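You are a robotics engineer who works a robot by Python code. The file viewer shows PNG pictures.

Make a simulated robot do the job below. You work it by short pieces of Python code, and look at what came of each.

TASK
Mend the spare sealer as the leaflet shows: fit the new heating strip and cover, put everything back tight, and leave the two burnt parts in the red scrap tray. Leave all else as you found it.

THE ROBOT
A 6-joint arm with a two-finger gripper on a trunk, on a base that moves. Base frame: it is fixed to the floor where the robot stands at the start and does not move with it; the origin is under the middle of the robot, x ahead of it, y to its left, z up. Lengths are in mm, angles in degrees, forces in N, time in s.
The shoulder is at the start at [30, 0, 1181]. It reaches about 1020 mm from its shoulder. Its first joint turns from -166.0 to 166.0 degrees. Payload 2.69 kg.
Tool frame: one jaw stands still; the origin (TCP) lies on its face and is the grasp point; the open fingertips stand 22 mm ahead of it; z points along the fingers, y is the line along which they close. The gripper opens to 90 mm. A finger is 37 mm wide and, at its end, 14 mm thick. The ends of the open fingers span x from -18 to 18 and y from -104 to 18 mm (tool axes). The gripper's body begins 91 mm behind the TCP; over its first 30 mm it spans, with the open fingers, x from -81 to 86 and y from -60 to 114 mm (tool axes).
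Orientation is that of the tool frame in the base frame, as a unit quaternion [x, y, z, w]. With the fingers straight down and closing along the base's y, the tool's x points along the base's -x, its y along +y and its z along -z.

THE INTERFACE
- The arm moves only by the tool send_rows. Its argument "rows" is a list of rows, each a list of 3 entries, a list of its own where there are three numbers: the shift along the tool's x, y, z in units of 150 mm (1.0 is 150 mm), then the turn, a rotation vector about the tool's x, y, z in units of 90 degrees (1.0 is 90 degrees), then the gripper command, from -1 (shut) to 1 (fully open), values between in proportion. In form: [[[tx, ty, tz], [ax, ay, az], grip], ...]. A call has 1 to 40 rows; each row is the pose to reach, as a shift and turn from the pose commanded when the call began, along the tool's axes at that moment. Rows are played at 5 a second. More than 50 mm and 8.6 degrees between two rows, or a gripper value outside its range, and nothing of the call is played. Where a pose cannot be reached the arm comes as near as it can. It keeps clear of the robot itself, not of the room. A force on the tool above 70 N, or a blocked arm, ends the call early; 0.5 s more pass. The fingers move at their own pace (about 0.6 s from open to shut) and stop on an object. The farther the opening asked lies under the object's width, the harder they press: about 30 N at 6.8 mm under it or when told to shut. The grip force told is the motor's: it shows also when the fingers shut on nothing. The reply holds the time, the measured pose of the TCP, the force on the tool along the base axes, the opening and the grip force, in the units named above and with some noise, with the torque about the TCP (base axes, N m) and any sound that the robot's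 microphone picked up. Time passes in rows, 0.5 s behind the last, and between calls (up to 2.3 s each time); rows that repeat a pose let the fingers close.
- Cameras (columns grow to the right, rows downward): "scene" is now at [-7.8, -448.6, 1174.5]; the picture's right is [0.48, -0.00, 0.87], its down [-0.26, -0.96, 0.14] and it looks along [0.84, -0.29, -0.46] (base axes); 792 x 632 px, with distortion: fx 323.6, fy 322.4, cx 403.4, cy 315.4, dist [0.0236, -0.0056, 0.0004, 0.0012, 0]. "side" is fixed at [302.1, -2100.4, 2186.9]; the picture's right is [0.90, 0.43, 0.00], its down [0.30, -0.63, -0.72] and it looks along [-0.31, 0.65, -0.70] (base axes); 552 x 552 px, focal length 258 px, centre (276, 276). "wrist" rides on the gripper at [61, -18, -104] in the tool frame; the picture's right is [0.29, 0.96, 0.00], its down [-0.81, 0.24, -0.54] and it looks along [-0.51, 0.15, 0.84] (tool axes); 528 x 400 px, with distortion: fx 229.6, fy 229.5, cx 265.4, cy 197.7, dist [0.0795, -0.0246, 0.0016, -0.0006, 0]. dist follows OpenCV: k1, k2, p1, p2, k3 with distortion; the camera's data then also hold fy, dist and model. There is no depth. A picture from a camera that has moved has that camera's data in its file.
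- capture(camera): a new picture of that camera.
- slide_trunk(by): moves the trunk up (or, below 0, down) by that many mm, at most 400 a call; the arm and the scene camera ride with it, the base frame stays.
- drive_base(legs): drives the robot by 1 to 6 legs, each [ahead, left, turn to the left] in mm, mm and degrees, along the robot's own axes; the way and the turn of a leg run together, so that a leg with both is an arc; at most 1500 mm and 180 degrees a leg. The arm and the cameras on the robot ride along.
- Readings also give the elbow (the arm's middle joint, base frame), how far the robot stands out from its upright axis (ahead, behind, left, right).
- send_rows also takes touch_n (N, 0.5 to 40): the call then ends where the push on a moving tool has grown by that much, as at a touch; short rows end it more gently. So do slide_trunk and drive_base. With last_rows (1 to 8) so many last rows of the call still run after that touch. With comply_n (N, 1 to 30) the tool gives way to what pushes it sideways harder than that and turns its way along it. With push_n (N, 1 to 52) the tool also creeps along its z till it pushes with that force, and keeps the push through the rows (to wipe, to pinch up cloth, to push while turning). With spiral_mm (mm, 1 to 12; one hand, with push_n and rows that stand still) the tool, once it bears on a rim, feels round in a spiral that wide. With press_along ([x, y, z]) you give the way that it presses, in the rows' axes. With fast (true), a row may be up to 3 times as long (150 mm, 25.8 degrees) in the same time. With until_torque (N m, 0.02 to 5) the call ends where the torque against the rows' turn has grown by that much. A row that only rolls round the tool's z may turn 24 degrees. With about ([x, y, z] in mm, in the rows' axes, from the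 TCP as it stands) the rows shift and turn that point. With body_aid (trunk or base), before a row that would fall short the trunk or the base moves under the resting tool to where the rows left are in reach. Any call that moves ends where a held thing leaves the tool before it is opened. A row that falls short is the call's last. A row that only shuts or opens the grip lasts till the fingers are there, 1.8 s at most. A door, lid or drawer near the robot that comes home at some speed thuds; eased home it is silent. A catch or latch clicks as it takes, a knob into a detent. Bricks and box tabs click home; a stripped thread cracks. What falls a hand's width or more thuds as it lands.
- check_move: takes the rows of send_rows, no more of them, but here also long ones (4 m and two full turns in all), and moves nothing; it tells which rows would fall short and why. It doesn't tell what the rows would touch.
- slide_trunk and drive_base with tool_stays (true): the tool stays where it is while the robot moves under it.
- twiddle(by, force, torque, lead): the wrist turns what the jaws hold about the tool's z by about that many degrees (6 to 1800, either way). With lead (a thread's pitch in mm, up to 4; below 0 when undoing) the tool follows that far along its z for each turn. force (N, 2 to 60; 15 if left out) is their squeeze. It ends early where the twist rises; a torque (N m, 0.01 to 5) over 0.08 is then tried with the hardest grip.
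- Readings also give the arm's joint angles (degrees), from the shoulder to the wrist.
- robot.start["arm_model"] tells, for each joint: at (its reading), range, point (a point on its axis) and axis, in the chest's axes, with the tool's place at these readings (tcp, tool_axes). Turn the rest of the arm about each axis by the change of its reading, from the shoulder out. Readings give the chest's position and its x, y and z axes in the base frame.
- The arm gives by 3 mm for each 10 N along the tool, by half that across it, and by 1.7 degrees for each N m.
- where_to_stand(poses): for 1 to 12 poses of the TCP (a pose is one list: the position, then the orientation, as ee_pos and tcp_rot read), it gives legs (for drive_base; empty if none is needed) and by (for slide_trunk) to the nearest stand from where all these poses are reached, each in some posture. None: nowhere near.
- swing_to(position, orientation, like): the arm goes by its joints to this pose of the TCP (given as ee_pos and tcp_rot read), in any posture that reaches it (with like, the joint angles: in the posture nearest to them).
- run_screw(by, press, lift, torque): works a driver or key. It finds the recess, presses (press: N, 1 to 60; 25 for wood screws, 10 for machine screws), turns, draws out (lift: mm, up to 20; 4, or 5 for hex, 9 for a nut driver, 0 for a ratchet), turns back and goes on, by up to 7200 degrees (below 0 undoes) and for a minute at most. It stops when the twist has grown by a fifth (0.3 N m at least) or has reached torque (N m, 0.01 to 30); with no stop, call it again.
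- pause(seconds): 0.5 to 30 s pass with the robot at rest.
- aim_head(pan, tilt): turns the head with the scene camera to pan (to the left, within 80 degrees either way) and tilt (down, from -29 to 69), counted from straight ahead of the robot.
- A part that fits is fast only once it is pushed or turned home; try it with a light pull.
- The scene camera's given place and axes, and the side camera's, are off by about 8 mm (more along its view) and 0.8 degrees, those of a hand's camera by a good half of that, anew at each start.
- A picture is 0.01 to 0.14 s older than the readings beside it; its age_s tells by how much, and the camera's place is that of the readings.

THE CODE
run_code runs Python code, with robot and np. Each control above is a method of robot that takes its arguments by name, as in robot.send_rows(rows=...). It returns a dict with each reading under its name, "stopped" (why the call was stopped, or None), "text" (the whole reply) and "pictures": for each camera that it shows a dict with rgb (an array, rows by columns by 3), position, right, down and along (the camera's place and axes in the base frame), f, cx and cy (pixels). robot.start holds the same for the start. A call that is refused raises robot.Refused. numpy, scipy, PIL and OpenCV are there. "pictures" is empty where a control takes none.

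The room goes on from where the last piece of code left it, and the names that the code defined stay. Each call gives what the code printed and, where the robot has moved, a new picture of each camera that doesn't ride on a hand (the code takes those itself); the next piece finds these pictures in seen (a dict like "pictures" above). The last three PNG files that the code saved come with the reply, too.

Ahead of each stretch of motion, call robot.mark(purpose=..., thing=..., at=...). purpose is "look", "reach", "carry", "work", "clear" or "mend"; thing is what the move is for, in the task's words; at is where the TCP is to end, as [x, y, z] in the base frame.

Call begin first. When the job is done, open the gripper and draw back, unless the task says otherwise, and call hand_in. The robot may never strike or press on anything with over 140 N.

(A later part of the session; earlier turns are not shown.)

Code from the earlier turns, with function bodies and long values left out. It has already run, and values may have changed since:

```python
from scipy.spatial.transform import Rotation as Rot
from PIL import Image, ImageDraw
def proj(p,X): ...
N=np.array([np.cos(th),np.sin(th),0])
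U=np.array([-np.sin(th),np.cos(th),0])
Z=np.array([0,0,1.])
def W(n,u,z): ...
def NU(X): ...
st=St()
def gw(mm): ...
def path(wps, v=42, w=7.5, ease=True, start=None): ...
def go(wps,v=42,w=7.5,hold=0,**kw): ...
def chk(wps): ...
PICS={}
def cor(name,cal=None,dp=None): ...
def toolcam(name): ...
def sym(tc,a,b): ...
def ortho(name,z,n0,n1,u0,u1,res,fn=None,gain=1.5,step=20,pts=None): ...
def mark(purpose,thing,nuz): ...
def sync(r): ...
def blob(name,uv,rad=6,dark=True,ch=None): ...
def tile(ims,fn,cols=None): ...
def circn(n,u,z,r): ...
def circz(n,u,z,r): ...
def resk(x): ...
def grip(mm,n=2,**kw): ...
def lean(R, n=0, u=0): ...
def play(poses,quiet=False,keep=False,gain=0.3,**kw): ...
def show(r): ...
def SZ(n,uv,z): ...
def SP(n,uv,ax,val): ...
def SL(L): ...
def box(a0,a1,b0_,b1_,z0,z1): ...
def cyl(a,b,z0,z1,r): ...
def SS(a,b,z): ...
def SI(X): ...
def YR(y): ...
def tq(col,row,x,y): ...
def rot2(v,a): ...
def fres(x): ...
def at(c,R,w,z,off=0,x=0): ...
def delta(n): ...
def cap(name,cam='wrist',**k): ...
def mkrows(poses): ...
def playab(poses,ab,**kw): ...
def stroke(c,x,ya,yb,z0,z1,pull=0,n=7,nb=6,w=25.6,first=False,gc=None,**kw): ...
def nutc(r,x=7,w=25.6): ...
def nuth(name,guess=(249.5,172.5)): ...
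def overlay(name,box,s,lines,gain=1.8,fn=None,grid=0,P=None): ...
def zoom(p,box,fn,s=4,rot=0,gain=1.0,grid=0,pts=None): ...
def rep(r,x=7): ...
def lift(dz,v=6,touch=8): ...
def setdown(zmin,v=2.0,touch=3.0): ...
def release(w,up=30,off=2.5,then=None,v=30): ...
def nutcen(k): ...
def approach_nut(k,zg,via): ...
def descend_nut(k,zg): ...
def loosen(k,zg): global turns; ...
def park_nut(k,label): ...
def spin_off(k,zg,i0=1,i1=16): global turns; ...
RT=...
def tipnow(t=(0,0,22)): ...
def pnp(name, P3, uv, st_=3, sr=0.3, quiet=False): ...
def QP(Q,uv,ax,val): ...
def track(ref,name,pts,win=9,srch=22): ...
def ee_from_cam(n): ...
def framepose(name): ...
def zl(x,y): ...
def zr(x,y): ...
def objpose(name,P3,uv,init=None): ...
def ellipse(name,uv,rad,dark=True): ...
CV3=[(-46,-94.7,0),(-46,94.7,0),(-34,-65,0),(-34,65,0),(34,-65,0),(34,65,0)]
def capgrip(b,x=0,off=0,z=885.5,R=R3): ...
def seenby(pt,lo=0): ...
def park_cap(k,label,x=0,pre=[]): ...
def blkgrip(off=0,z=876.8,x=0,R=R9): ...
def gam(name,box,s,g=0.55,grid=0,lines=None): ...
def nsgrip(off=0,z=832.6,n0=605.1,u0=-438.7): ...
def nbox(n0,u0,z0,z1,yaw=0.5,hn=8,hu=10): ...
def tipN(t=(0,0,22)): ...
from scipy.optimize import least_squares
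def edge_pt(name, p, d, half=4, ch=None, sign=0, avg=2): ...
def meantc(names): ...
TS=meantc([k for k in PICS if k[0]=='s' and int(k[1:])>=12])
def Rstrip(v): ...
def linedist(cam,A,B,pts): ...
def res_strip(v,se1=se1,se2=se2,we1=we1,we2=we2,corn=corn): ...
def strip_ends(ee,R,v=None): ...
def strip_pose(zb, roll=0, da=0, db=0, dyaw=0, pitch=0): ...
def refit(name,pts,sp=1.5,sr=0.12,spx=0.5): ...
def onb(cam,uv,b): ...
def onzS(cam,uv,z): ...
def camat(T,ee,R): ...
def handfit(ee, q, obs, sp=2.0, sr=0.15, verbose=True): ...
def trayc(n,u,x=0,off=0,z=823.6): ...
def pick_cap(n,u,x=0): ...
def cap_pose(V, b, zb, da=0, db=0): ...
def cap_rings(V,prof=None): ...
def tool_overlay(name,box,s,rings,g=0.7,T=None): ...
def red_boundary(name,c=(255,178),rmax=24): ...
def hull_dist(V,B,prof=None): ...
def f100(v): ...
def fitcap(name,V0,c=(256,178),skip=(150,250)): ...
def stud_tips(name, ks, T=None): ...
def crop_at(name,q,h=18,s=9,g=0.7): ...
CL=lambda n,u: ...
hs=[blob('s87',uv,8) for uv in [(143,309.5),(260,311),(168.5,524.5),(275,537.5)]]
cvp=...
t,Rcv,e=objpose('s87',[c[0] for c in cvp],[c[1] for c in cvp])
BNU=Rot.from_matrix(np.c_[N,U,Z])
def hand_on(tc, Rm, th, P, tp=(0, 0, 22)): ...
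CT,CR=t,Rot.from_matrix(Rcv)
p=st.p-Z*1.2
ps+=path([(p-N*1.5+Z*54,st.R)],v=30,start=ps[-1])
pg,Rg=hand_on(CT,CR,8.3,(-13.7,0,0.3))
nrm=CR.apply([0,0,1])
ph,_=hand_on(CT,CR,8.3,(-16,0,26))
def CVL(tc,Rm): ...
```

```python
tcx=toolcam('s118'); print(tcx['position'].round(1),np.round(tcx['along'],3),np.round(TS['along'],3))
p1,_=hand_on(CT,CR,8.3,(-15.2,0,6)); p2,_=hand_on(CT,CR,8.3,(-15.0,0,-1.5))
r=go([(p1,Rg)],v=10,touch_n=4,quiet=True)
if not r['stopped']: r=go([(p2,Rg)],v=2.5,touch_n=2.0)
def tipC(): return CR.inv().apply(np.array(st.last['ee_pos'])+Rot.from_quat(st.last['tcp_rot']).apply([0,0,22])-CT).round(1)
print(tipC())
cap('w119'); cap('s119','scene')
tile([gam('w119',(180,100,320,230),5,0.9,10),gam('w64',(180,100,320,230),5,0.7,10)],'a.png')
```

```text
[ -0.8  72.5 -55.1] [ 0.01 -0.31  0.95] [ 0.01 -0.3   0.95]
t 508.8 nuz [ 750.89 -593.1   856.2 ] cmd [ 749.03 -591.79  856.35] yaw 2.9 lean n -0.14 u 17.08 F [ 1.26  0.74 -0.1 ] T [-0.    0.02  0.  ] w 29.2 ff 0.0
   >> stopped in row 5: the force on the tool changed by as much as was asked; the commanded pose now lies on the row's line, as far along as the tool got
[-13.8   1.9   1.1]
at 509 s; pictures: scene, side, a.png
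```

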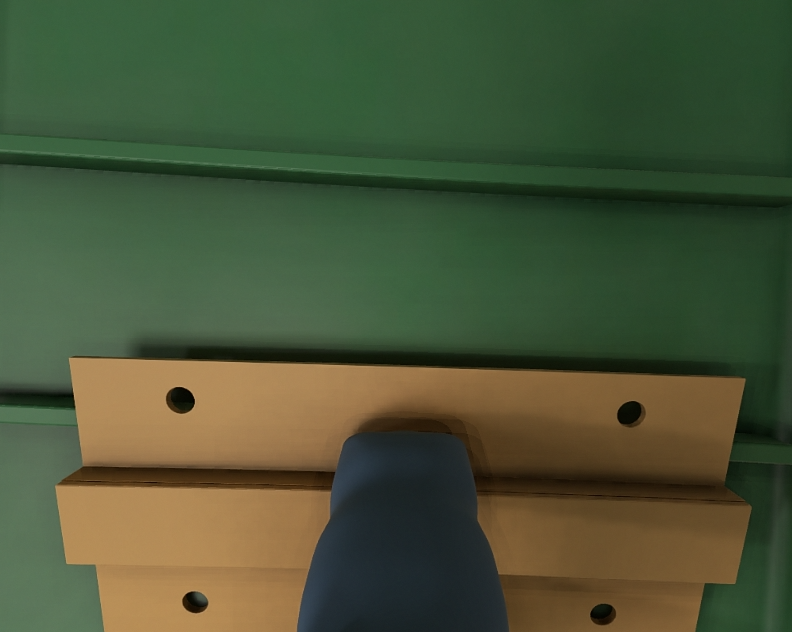

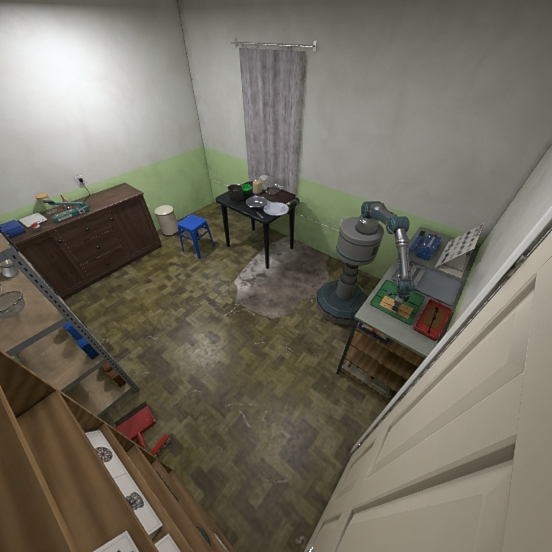

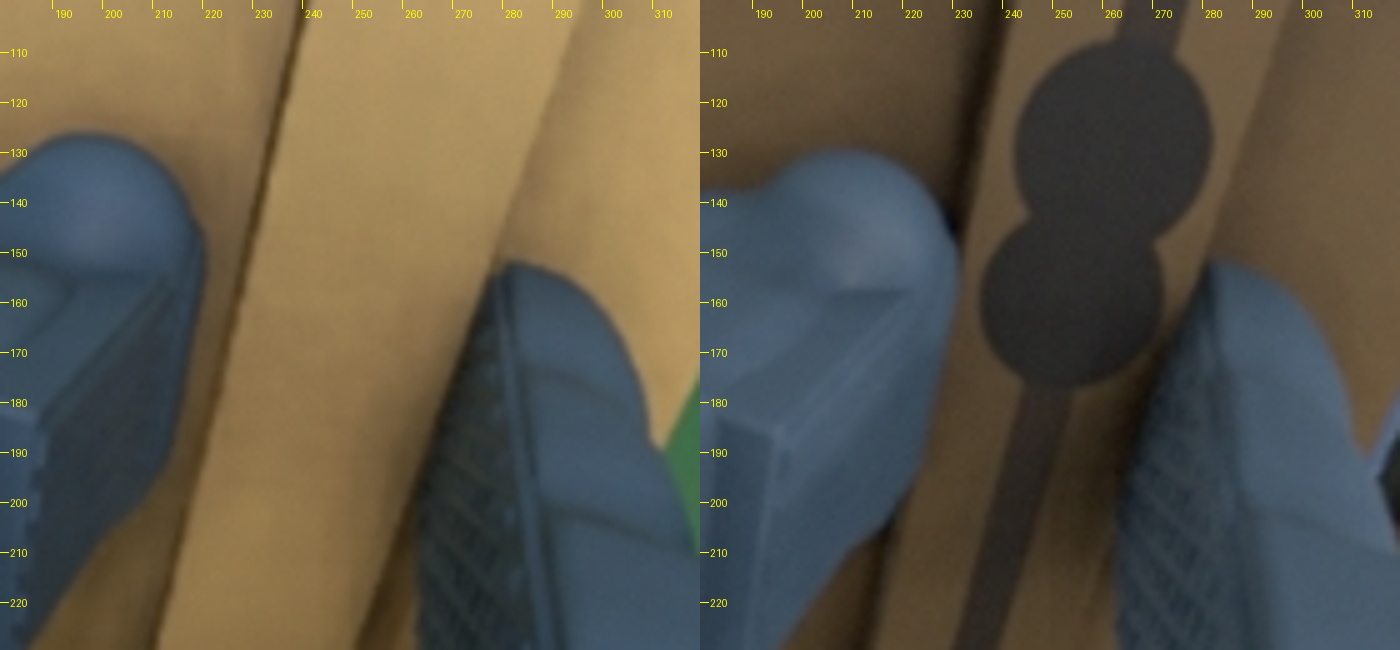

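```python
av=CR.apply([1,0,0]); p=st.p+av*1.3
r=play([(p,st.R,gw(30)),(p-nrm*0.7,st.R,gw(26.5)),(p-nrm*1.3,st.R,gw(19)),(p-nrm*1.3,st.R,gw(19)),(p-nrm*1.3,st.R,gw(19))],keep=True); print(tipC())
cap('w120'); cap('s120','scene')
tile([gam('w120',(180,100,320,230),5,0.9,10),gam('w64',(180,100,320,230),5,0.7,10)],'a.png')
```

```text
t 510.7 nuz [ 750.8  -593.94  859.7 ] cmd [ 749.07 -592.88  854.88] yaw 2.8 lean n -0.36 u 16.33 F [-2.17  2.02 10.5 ] T [-0.18  0.01  0.01] w 17.1 ff 0.1
   >> mean force: [0.03, 1.02, 8.49]
[-13.2   1.7   4.7]
at 511 s; pictures: scene, side, a.png
```

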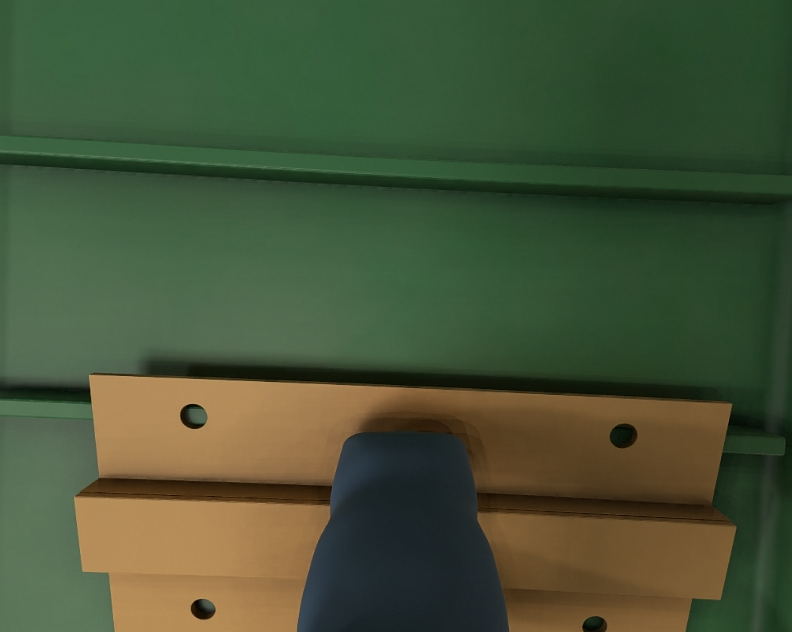

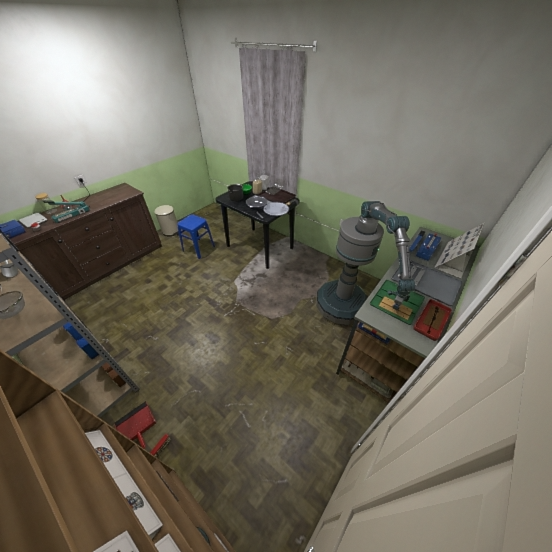

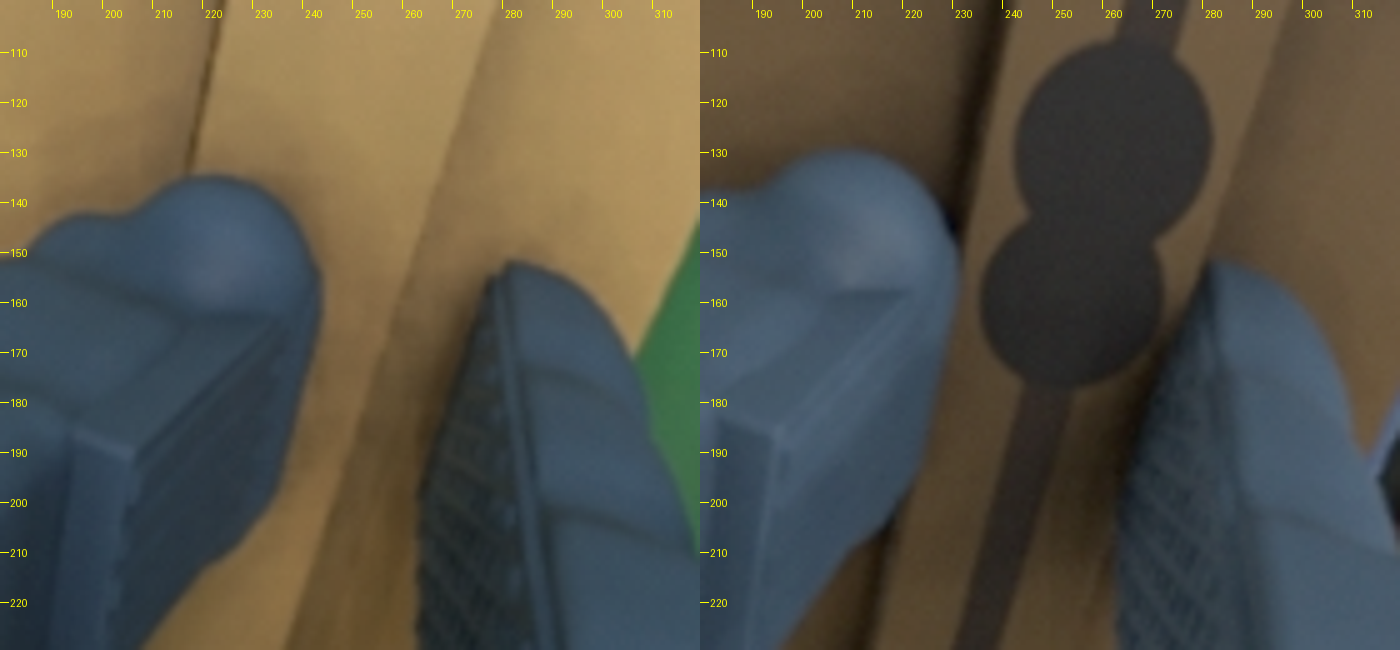

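```python
mark('mend','new cover',NU(st.p+nrm*16))
p=st.p.copy()
ps=[(p+nrm*4,st.R,gw(19)),(p+nrm*8,st.R,gw(19)),(p+nrm*13+av*3,st.R,gw(24)),(p+nrm*16+av*6,st.R,gw(28.5))]
r=play(ps)
cap('w121'); cap('s121','scene')
tile([gam('s119',(45,340,215,632),4,0.8,10),gam('s119',(590,350,760,632),4,0.8,10)],'a.png')
```

```text
t 512.0 nuz [ 751.16 -602.21  870.1 ] cmd [ 749.83 -601.48  869.9 ] yaw 2.7 lean n -0.54 u 16.78 F [ 0.02 -0.1   0.2 ] T [ 0.01  0.   -0.07] w 28.7 ff 0.0
at 512 s; pictures: scene, side, a.png
```

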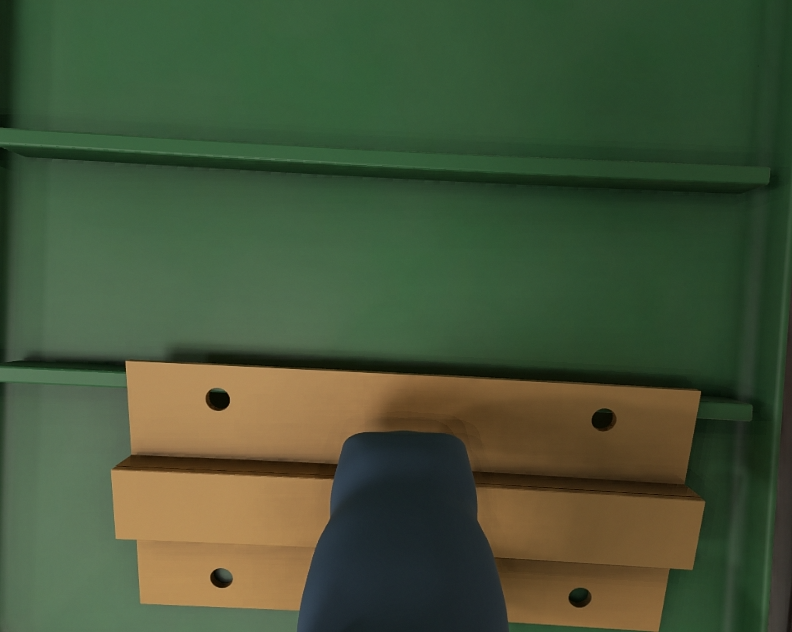

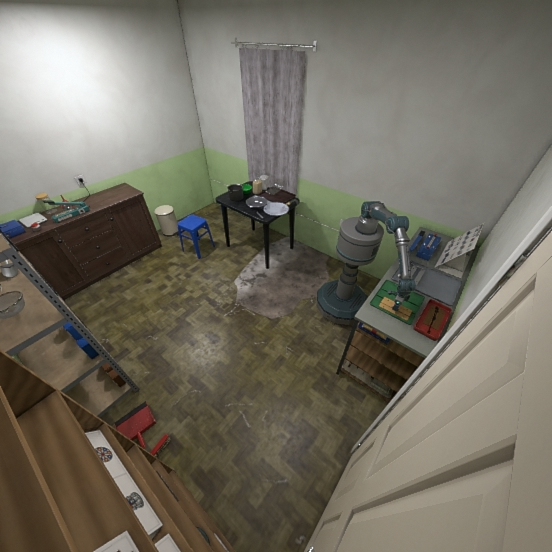

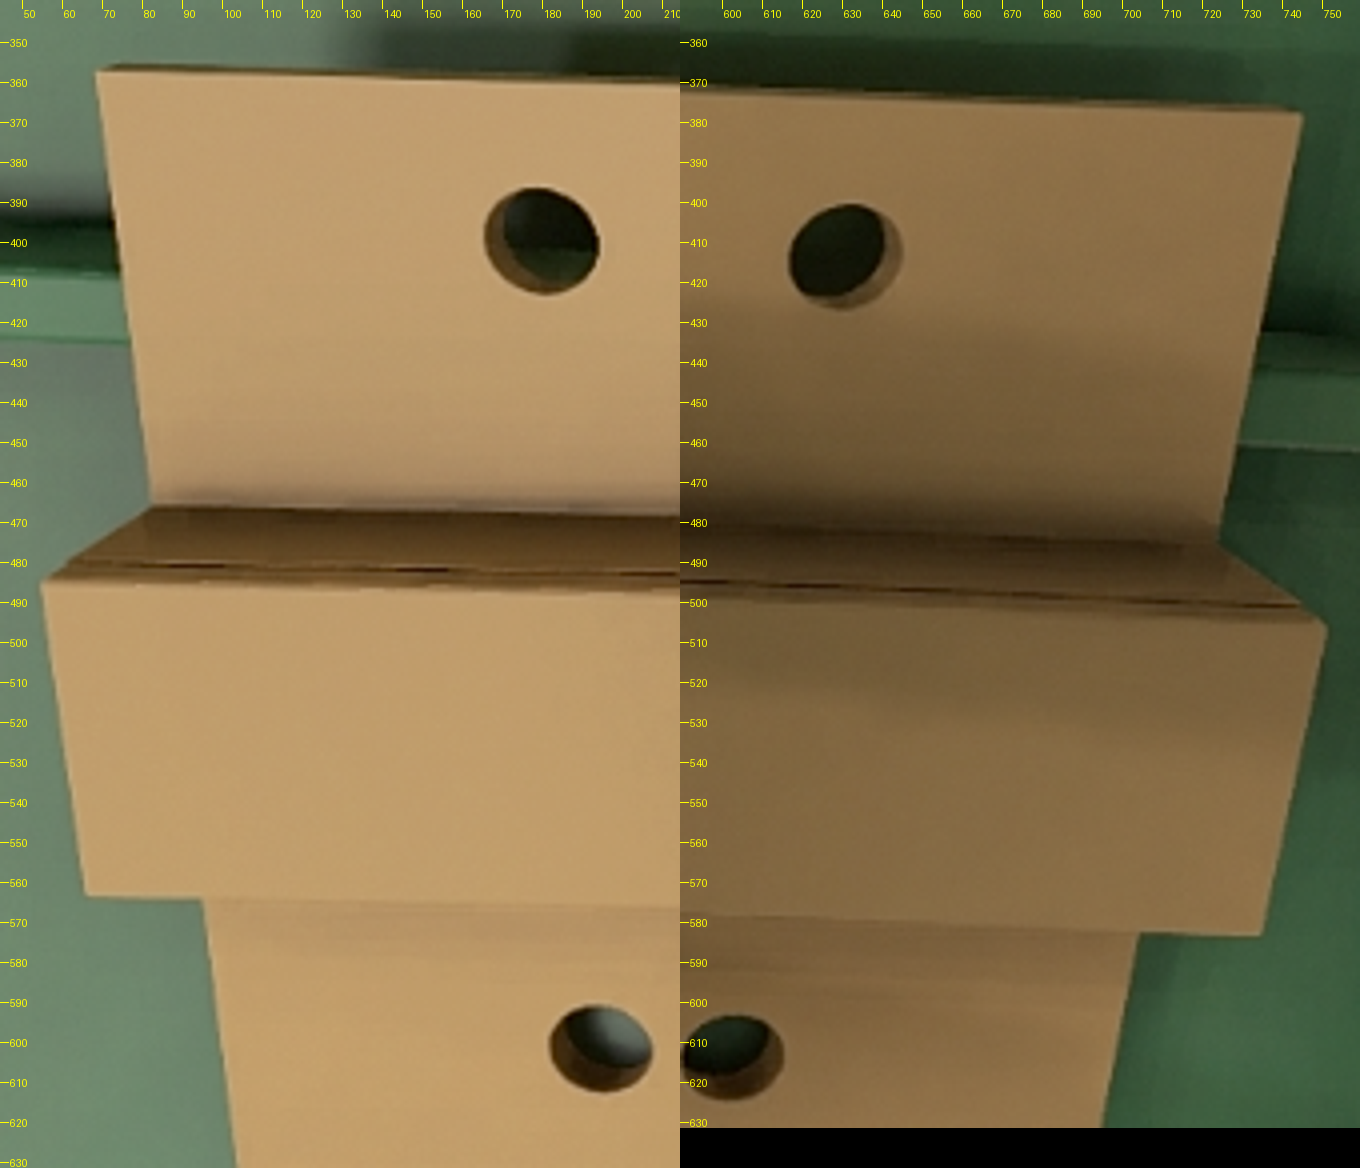

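```python
def cover_pts(g):
    hw,h,L,Wd=g
    return np.array([(-34,-65,0),(-34,65,0),(34,-65,0),(34,65,0),(-Wd,-L,0),(-Wd,L,0),(-hw,-L,0),(-hw,L,0),(-hw,-L,h),(-hw,L,h),(hw,-L,h),(hw,L,h)])
uv119=np.array([(179.8,399.6),(630.8,413.4),(194.6,601.4),(602.4,613.7),(68.4,357.1),(745,377.8),(81.9,465.8),(724,485.5),(54.6,484.6),(751.3,505.7),(65.7,563),(734.8,583.2)])
def fit_part(cam,P,uv,t0,R0,geo=None):
    def fn(v):
        Pp=P(v[6:]) if geo is not None else P
        return (proj(cam,t0+v[:3]+(Rot.from_rotvec(v[3:6]/100)*R0).apply(Pp))-uv).ravel()
    f=least_squares(fn,np.r_[np.zeros(6),geo if geo is not None else []])
    return t0+f.x[:3],Rot.from_rotvec(f.x[3:6]/100)*R0,f.x[6:],f.fun
t,Rm,geo,e=fit_part(cor('s119'),cover_pts,uv119,CT,CR,[12.5,7.3,94.7,46]); print(NU(t).round(1),geo.round(2),e.round(1))
Rh=Rot.from_quat(PICS['s119']['q']); print('tip in cover frame',Rm.inv().apply(PICS['s119']['ee']+Rh.apply([0,0,22])-t).round(1),'tool z',Rm.inv().apply(Rh.apply([0,0,1])).round(3),'tool x',Rm.inv().apply(Rh.apply([1,0,0])).round(3))
GEO=geo
tile([gam('s121',(95,350,245,615),4,0.8,10),gam('s121',(560,375,710,632),4,0.8,10)],'a.png')
tile([gam(n,(170,110,250,190),7,0.8,10) for n in('w119','w63','w64')],'b.png')
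```

```text
[ 749.2 -601.1  831.6] [12.34  7.84 94.95 45.87] [ 0.  -0.  -0.1  0.   0.1  0.1  0.2  0.1 -0.4 -0.   0.2  0.1  0.7  0.4 -0.6  0.3 -0.4 -0.5  0.3 -0.3  0.1 -0.1  0.1 -0.1]
tip in cover frame [-14.7   2.    1.4] tool z [-0.15  0.   -0.99] tool x [ 0.02 -1.   -0.01]
at 512 s; pictures: a.png, b.png
```

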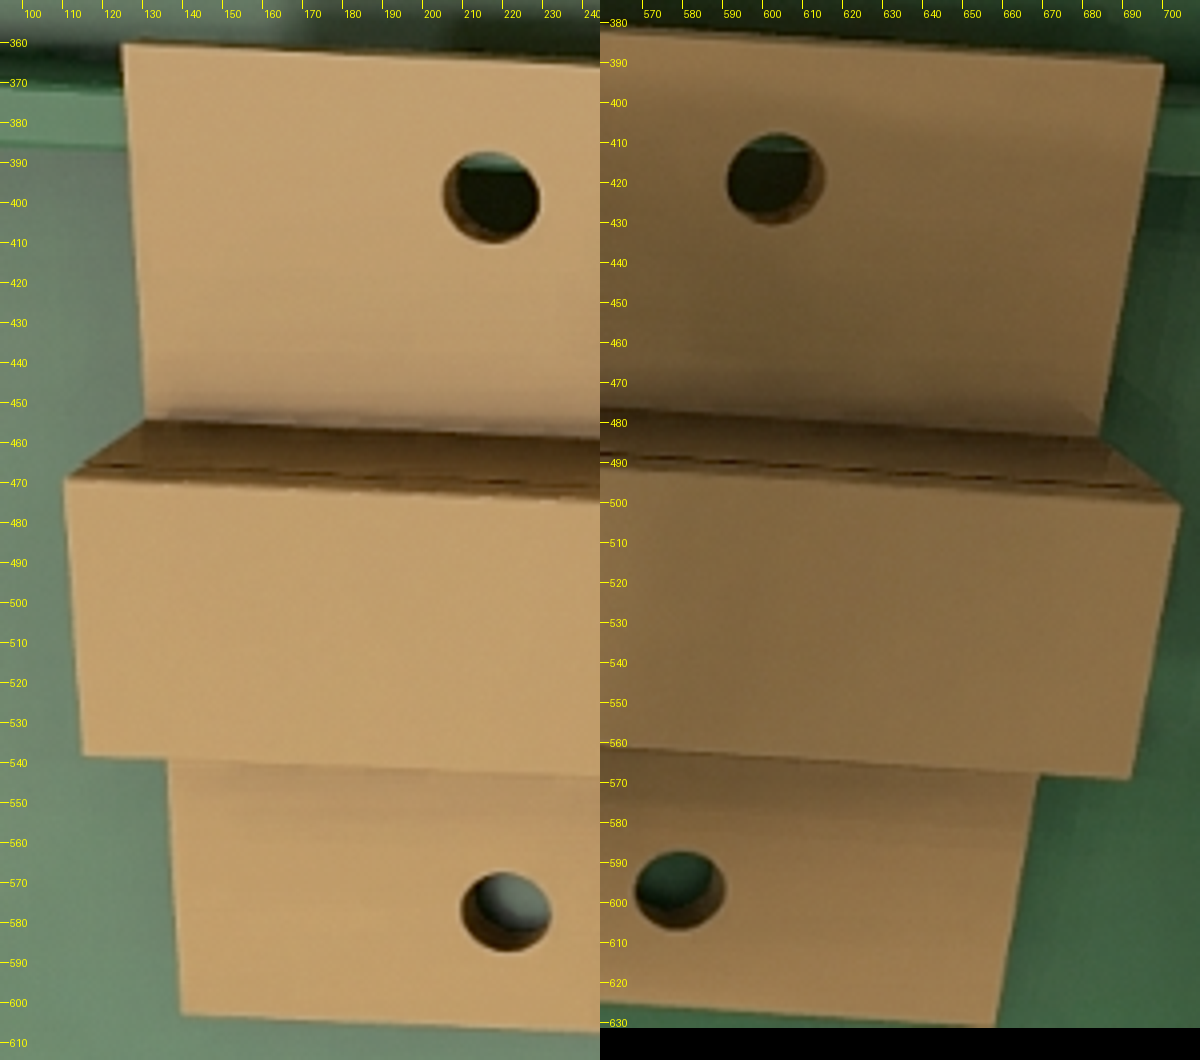

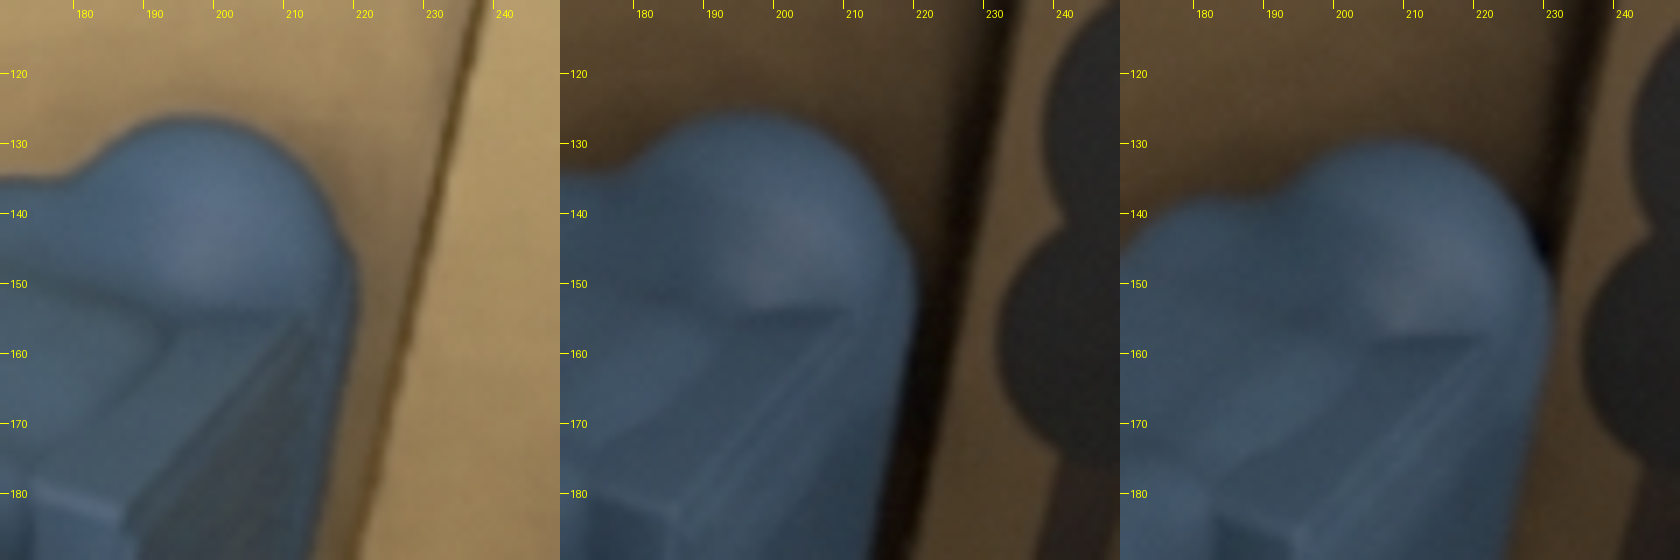

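```python
uv121=np.array([(217.1,398.7),(603.4,419.0),(221.0,577.4),(579.5,596.9),(124.8,360.3),(700.6,390.2),(130.6,454.4),(684.5,484.0),(110.2,469),(705,500.7),(115,538.3),(692.4,569.2)])
CT,CR,_,e=fit_part(cor('s121'),cover_pts(GEO),uv121,CT,CR); print(NU(CT).round(1),[NU(CR.apply(v)).round(3) for v in np.eye(3)],np.abs(e).max().round(1))
nrm=CR.apply([0,0,1]); av=CR.apply([1,0,0])
def wide(a,c): 
    R=CR*BNU.inv()*RT(1.2,90.0)
    return CT+CR.apply((a,0,c))-R.apply([0,0,22]),R
mark('reach','new cover',NU(wide(-46,-4)[0]))
print('tip now',tipC())
p0,Rw=wide(-48.5,14); p1,_=wide(-48.5,2)
r=go([(p0,Rw,gw(65)),(p1,Rw,gw(65))],v=14,w=4,touch_n=4)
print(tipC())
cap('w122'); cap('s122','scene')
tile([gam('w122',(100,60,340,260),4,0.9,10)],'a.png')
```

```text
[ 750.6 -615.2  830.5] [array([ 0.01, -0.99, -0.12]), array([1.  , 0.01, 0.  ]), array([-0.  , -0.12,  0.99])] 0.5
tip now [-21.5   0.5  16. ]
t 514.1 nuz [ 749.6 -570.4  860.4] cmd [ 750.09 -570.46  860.25] yaw 0.5 lean n -0.04 u 8.32 F [-0.58 -0.56 -0.4 ] T [ 0.   -0.01 -0.01] w 64.2 ff 0.0
[-48.7  -0.7   2.2]
at 514 s; pictures: scene, side, a.png
```

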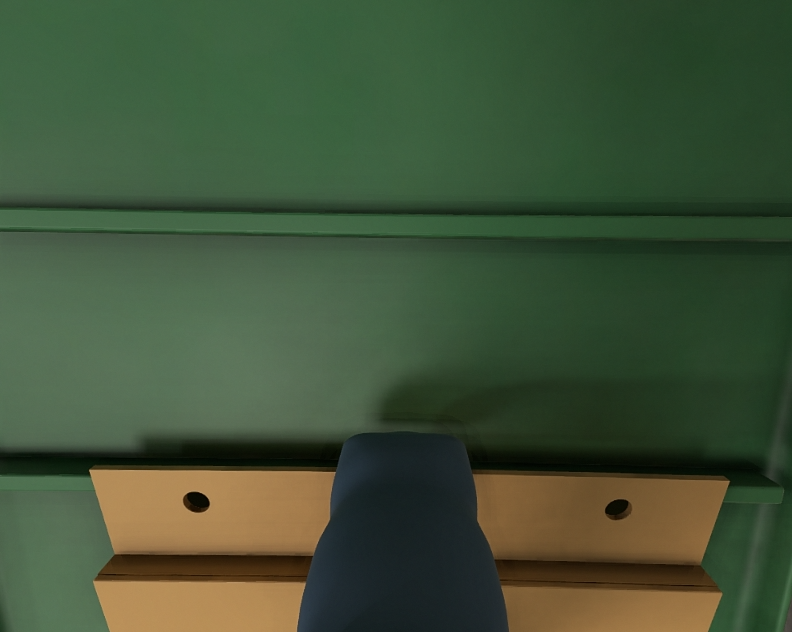

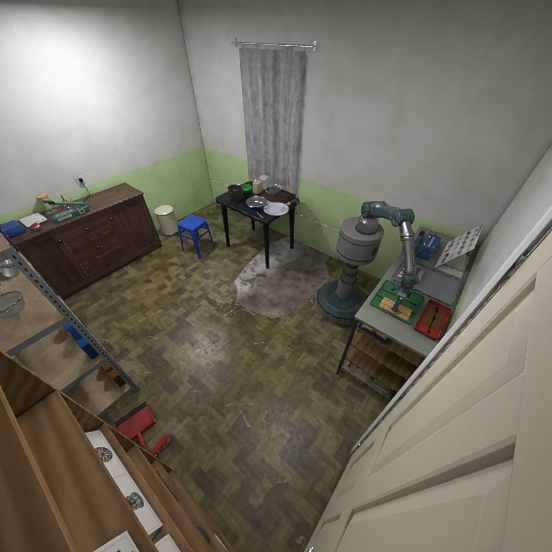

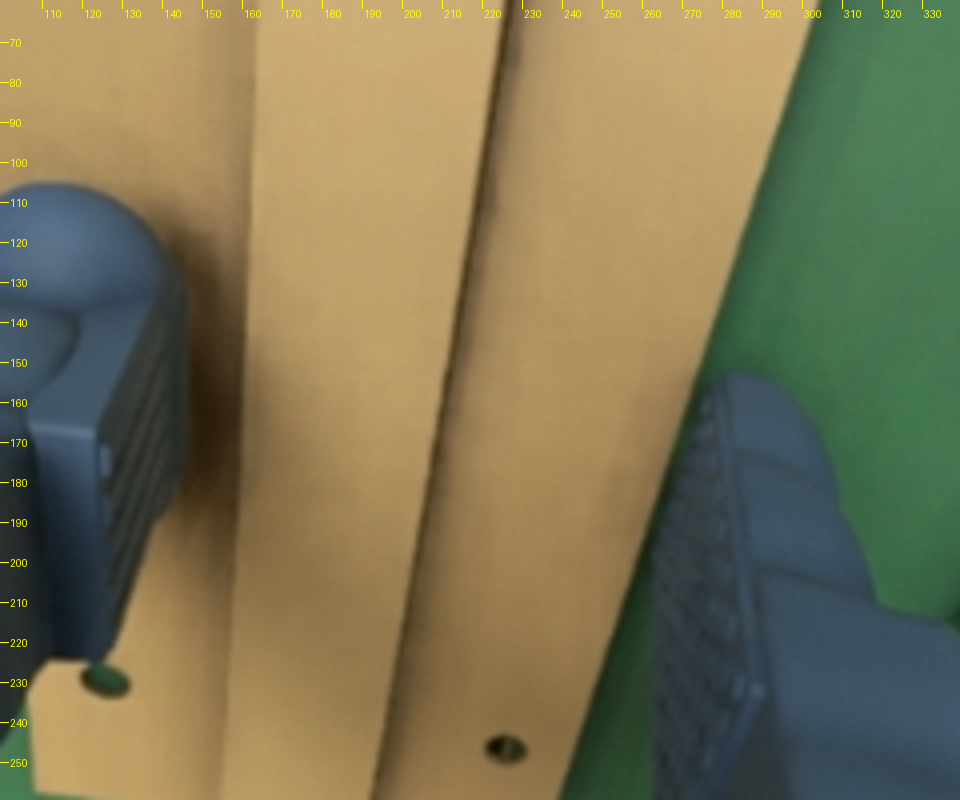

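```python
p2,_=wide(-48.0,-7.5)
r=go([(p2,Rw,gw(65))],v=2.5,touch_n=2.0); print(tipC())
cap('w123'); cap('s123','scene')
tile([gam('w123',(100,60,340,260),4,0.9,10)],'a.png')
```

```text
t 515.6 nuz [ 753.43 -570.04  854.3 ] cmd [ 750.23 -570.06  854.23] yaw 0.5 lean n -0.04 u 8.32 F [ 0.05 -0.19 -0.2 ] T [ 0.01 -0.01 -0.02] w 64.2 ff 0.1
   >> stopped in row 5: the force on the tool changed by as much as was asked; the commanded pose now lies on the row's line, as far along as the tool got
[-48.3   3.1  -3.9]
at 516 s; pictures: scene, side, a.png
```

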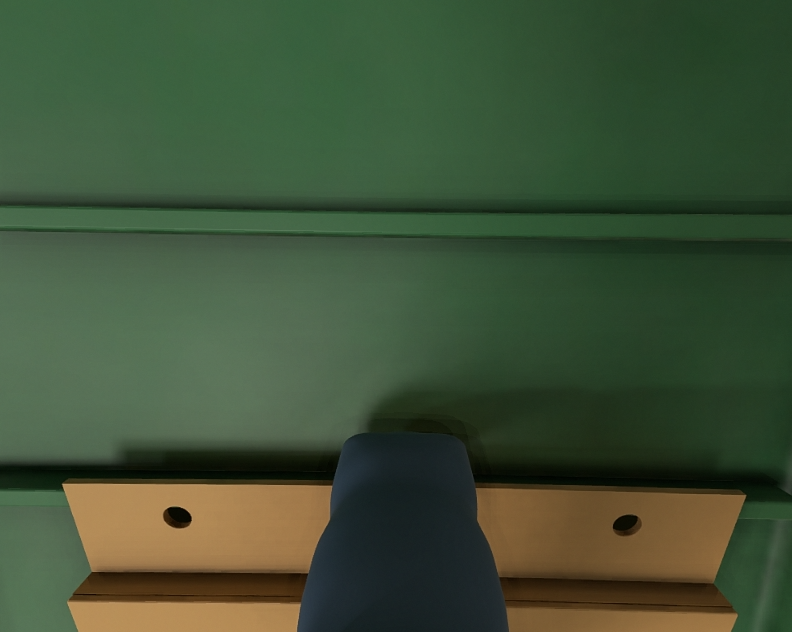

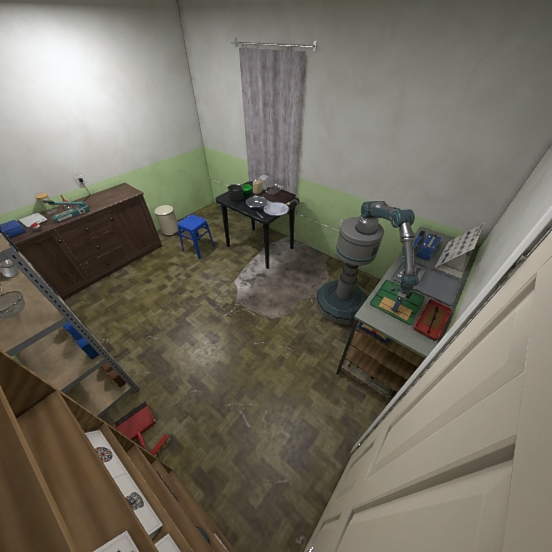

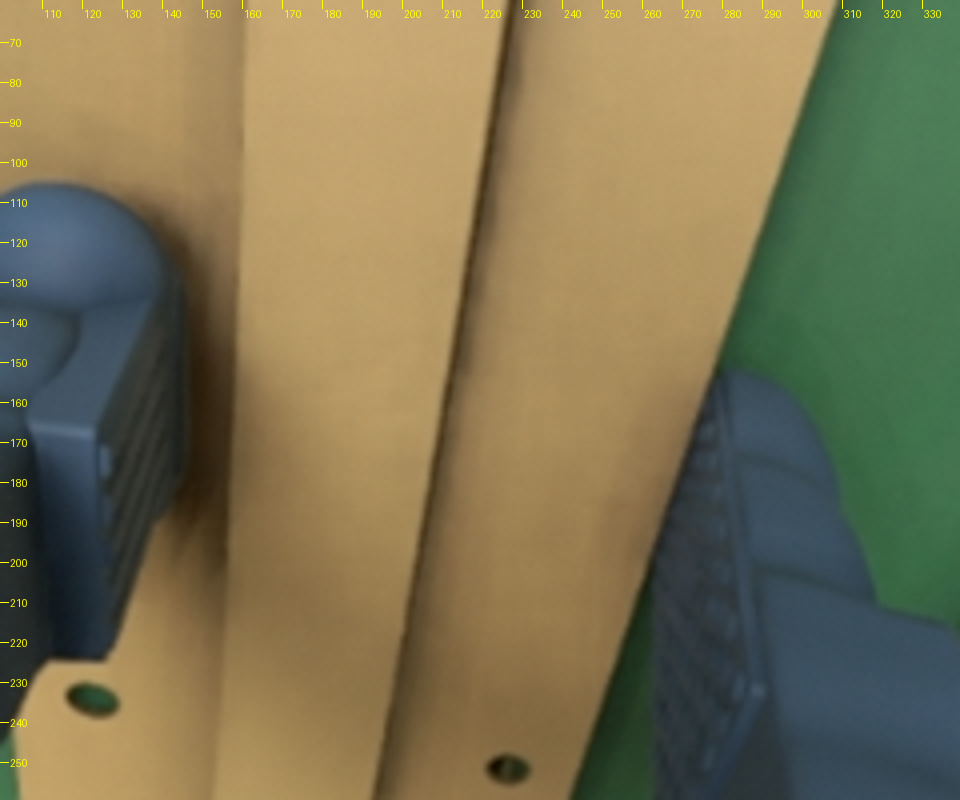

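```python
bar=np.array([0,-71,8.4]); B=st.p+st.R.apply(bar)
R2=st.R*Rot.from_rotvec([np.radians(1.5),0,0]); p=B-R2.apply(bar)+av*1.8+nrm*0.3
r=play([(p,R2,gw(65)),(p,R2,gw(61.5)),(p+nrm*.3,R2,gw(58.3)),(p+nrm*.4,R2,gw(52.5)),(p+nrm*.4,R2,gw(52.5)),(p+nrm*.4,R2,gw(52.5))],keep=True); print(tipC())
cap('w124'); cap('s124','scene')
tile([gam('w124',(100,60,340,260),4,0.9,10)],'a.png')
```

```text
t 517.5 nuz [ 753.15 -570.52  853.8 ] cmd [ 750.23 -571.47  852.89] yaw 0.7 lean n -0.29 u 6.56 F [-0.66  0.14 -0.4 ] T [-0.01  0.02  0.03] w 57.6 ff 18.1
   >> mean force: [0.15, -0.16, -0.24]
[-47.    2.7  -4.3]
at 518 s; pictures: scene, side, a.png
```

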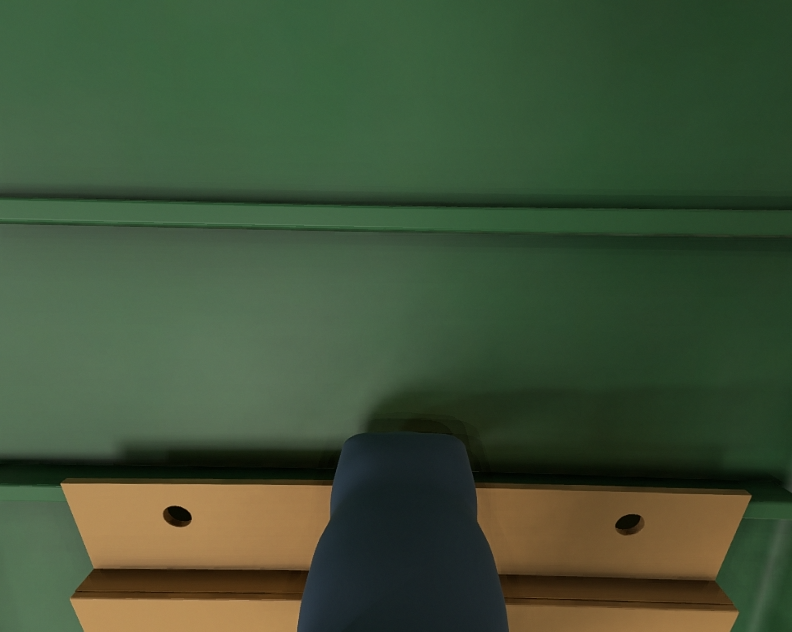

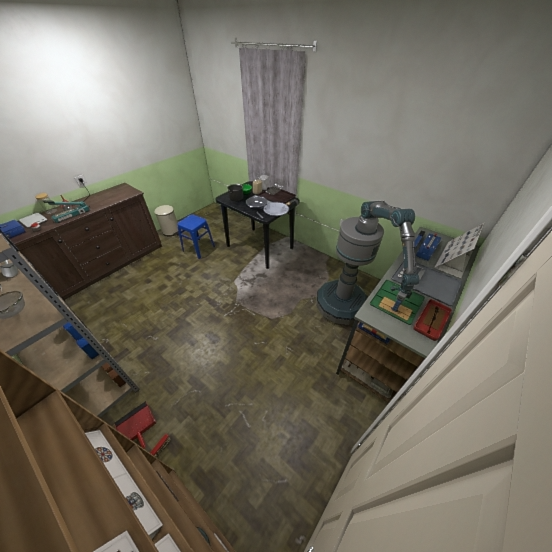

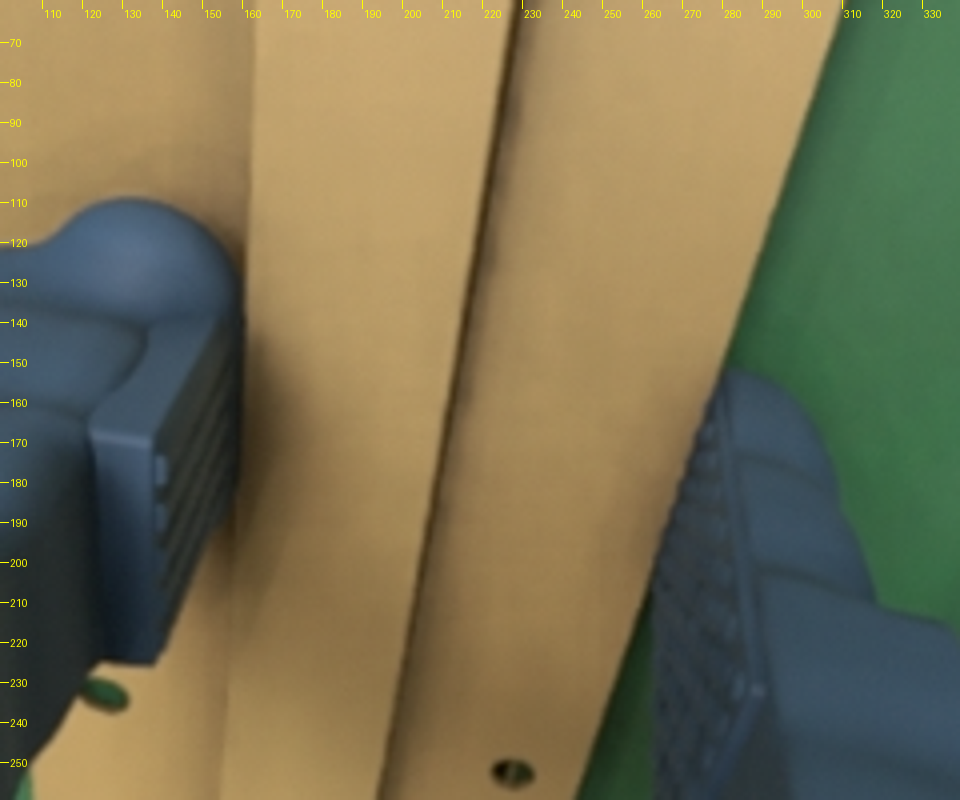

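```python
mark('carry','new cover',NU(SS(-46,0,896)))
r=go([(st.p+nrm*6,st.R),(st.p+Z*50+U*4,st.R)],v=12,touch_n=6,keep=True)
cap('w125'); cap('s125','scene')
tile([gam('s124',(50,465,210,632),4,0.8,10),gam('s125',(50,465,210,632),4,0.8,10),gam('s124',(600,465,760,632),4,0.8,10),gam('s125',(600,465,760,632),4,0.8,10)],'a.png',cols=2)
Image.fromarray(PICS['w125']['rgb']).resize((1056,800),Image.BICUBIC).save('b.png')
```

```text
t 520.0 nuz [ 751.29 -568.11  901.6 ] cmd [ 750.23 -567.47  902.89] yaw 0.7 lean n -0.29 u 6.56 F [-0.87  0.19  0.3 ] T [0.02 0.   0.  ] w 57.6 ff 17.8
at 520 s; pictures: scene, side, a.png, b.png
```

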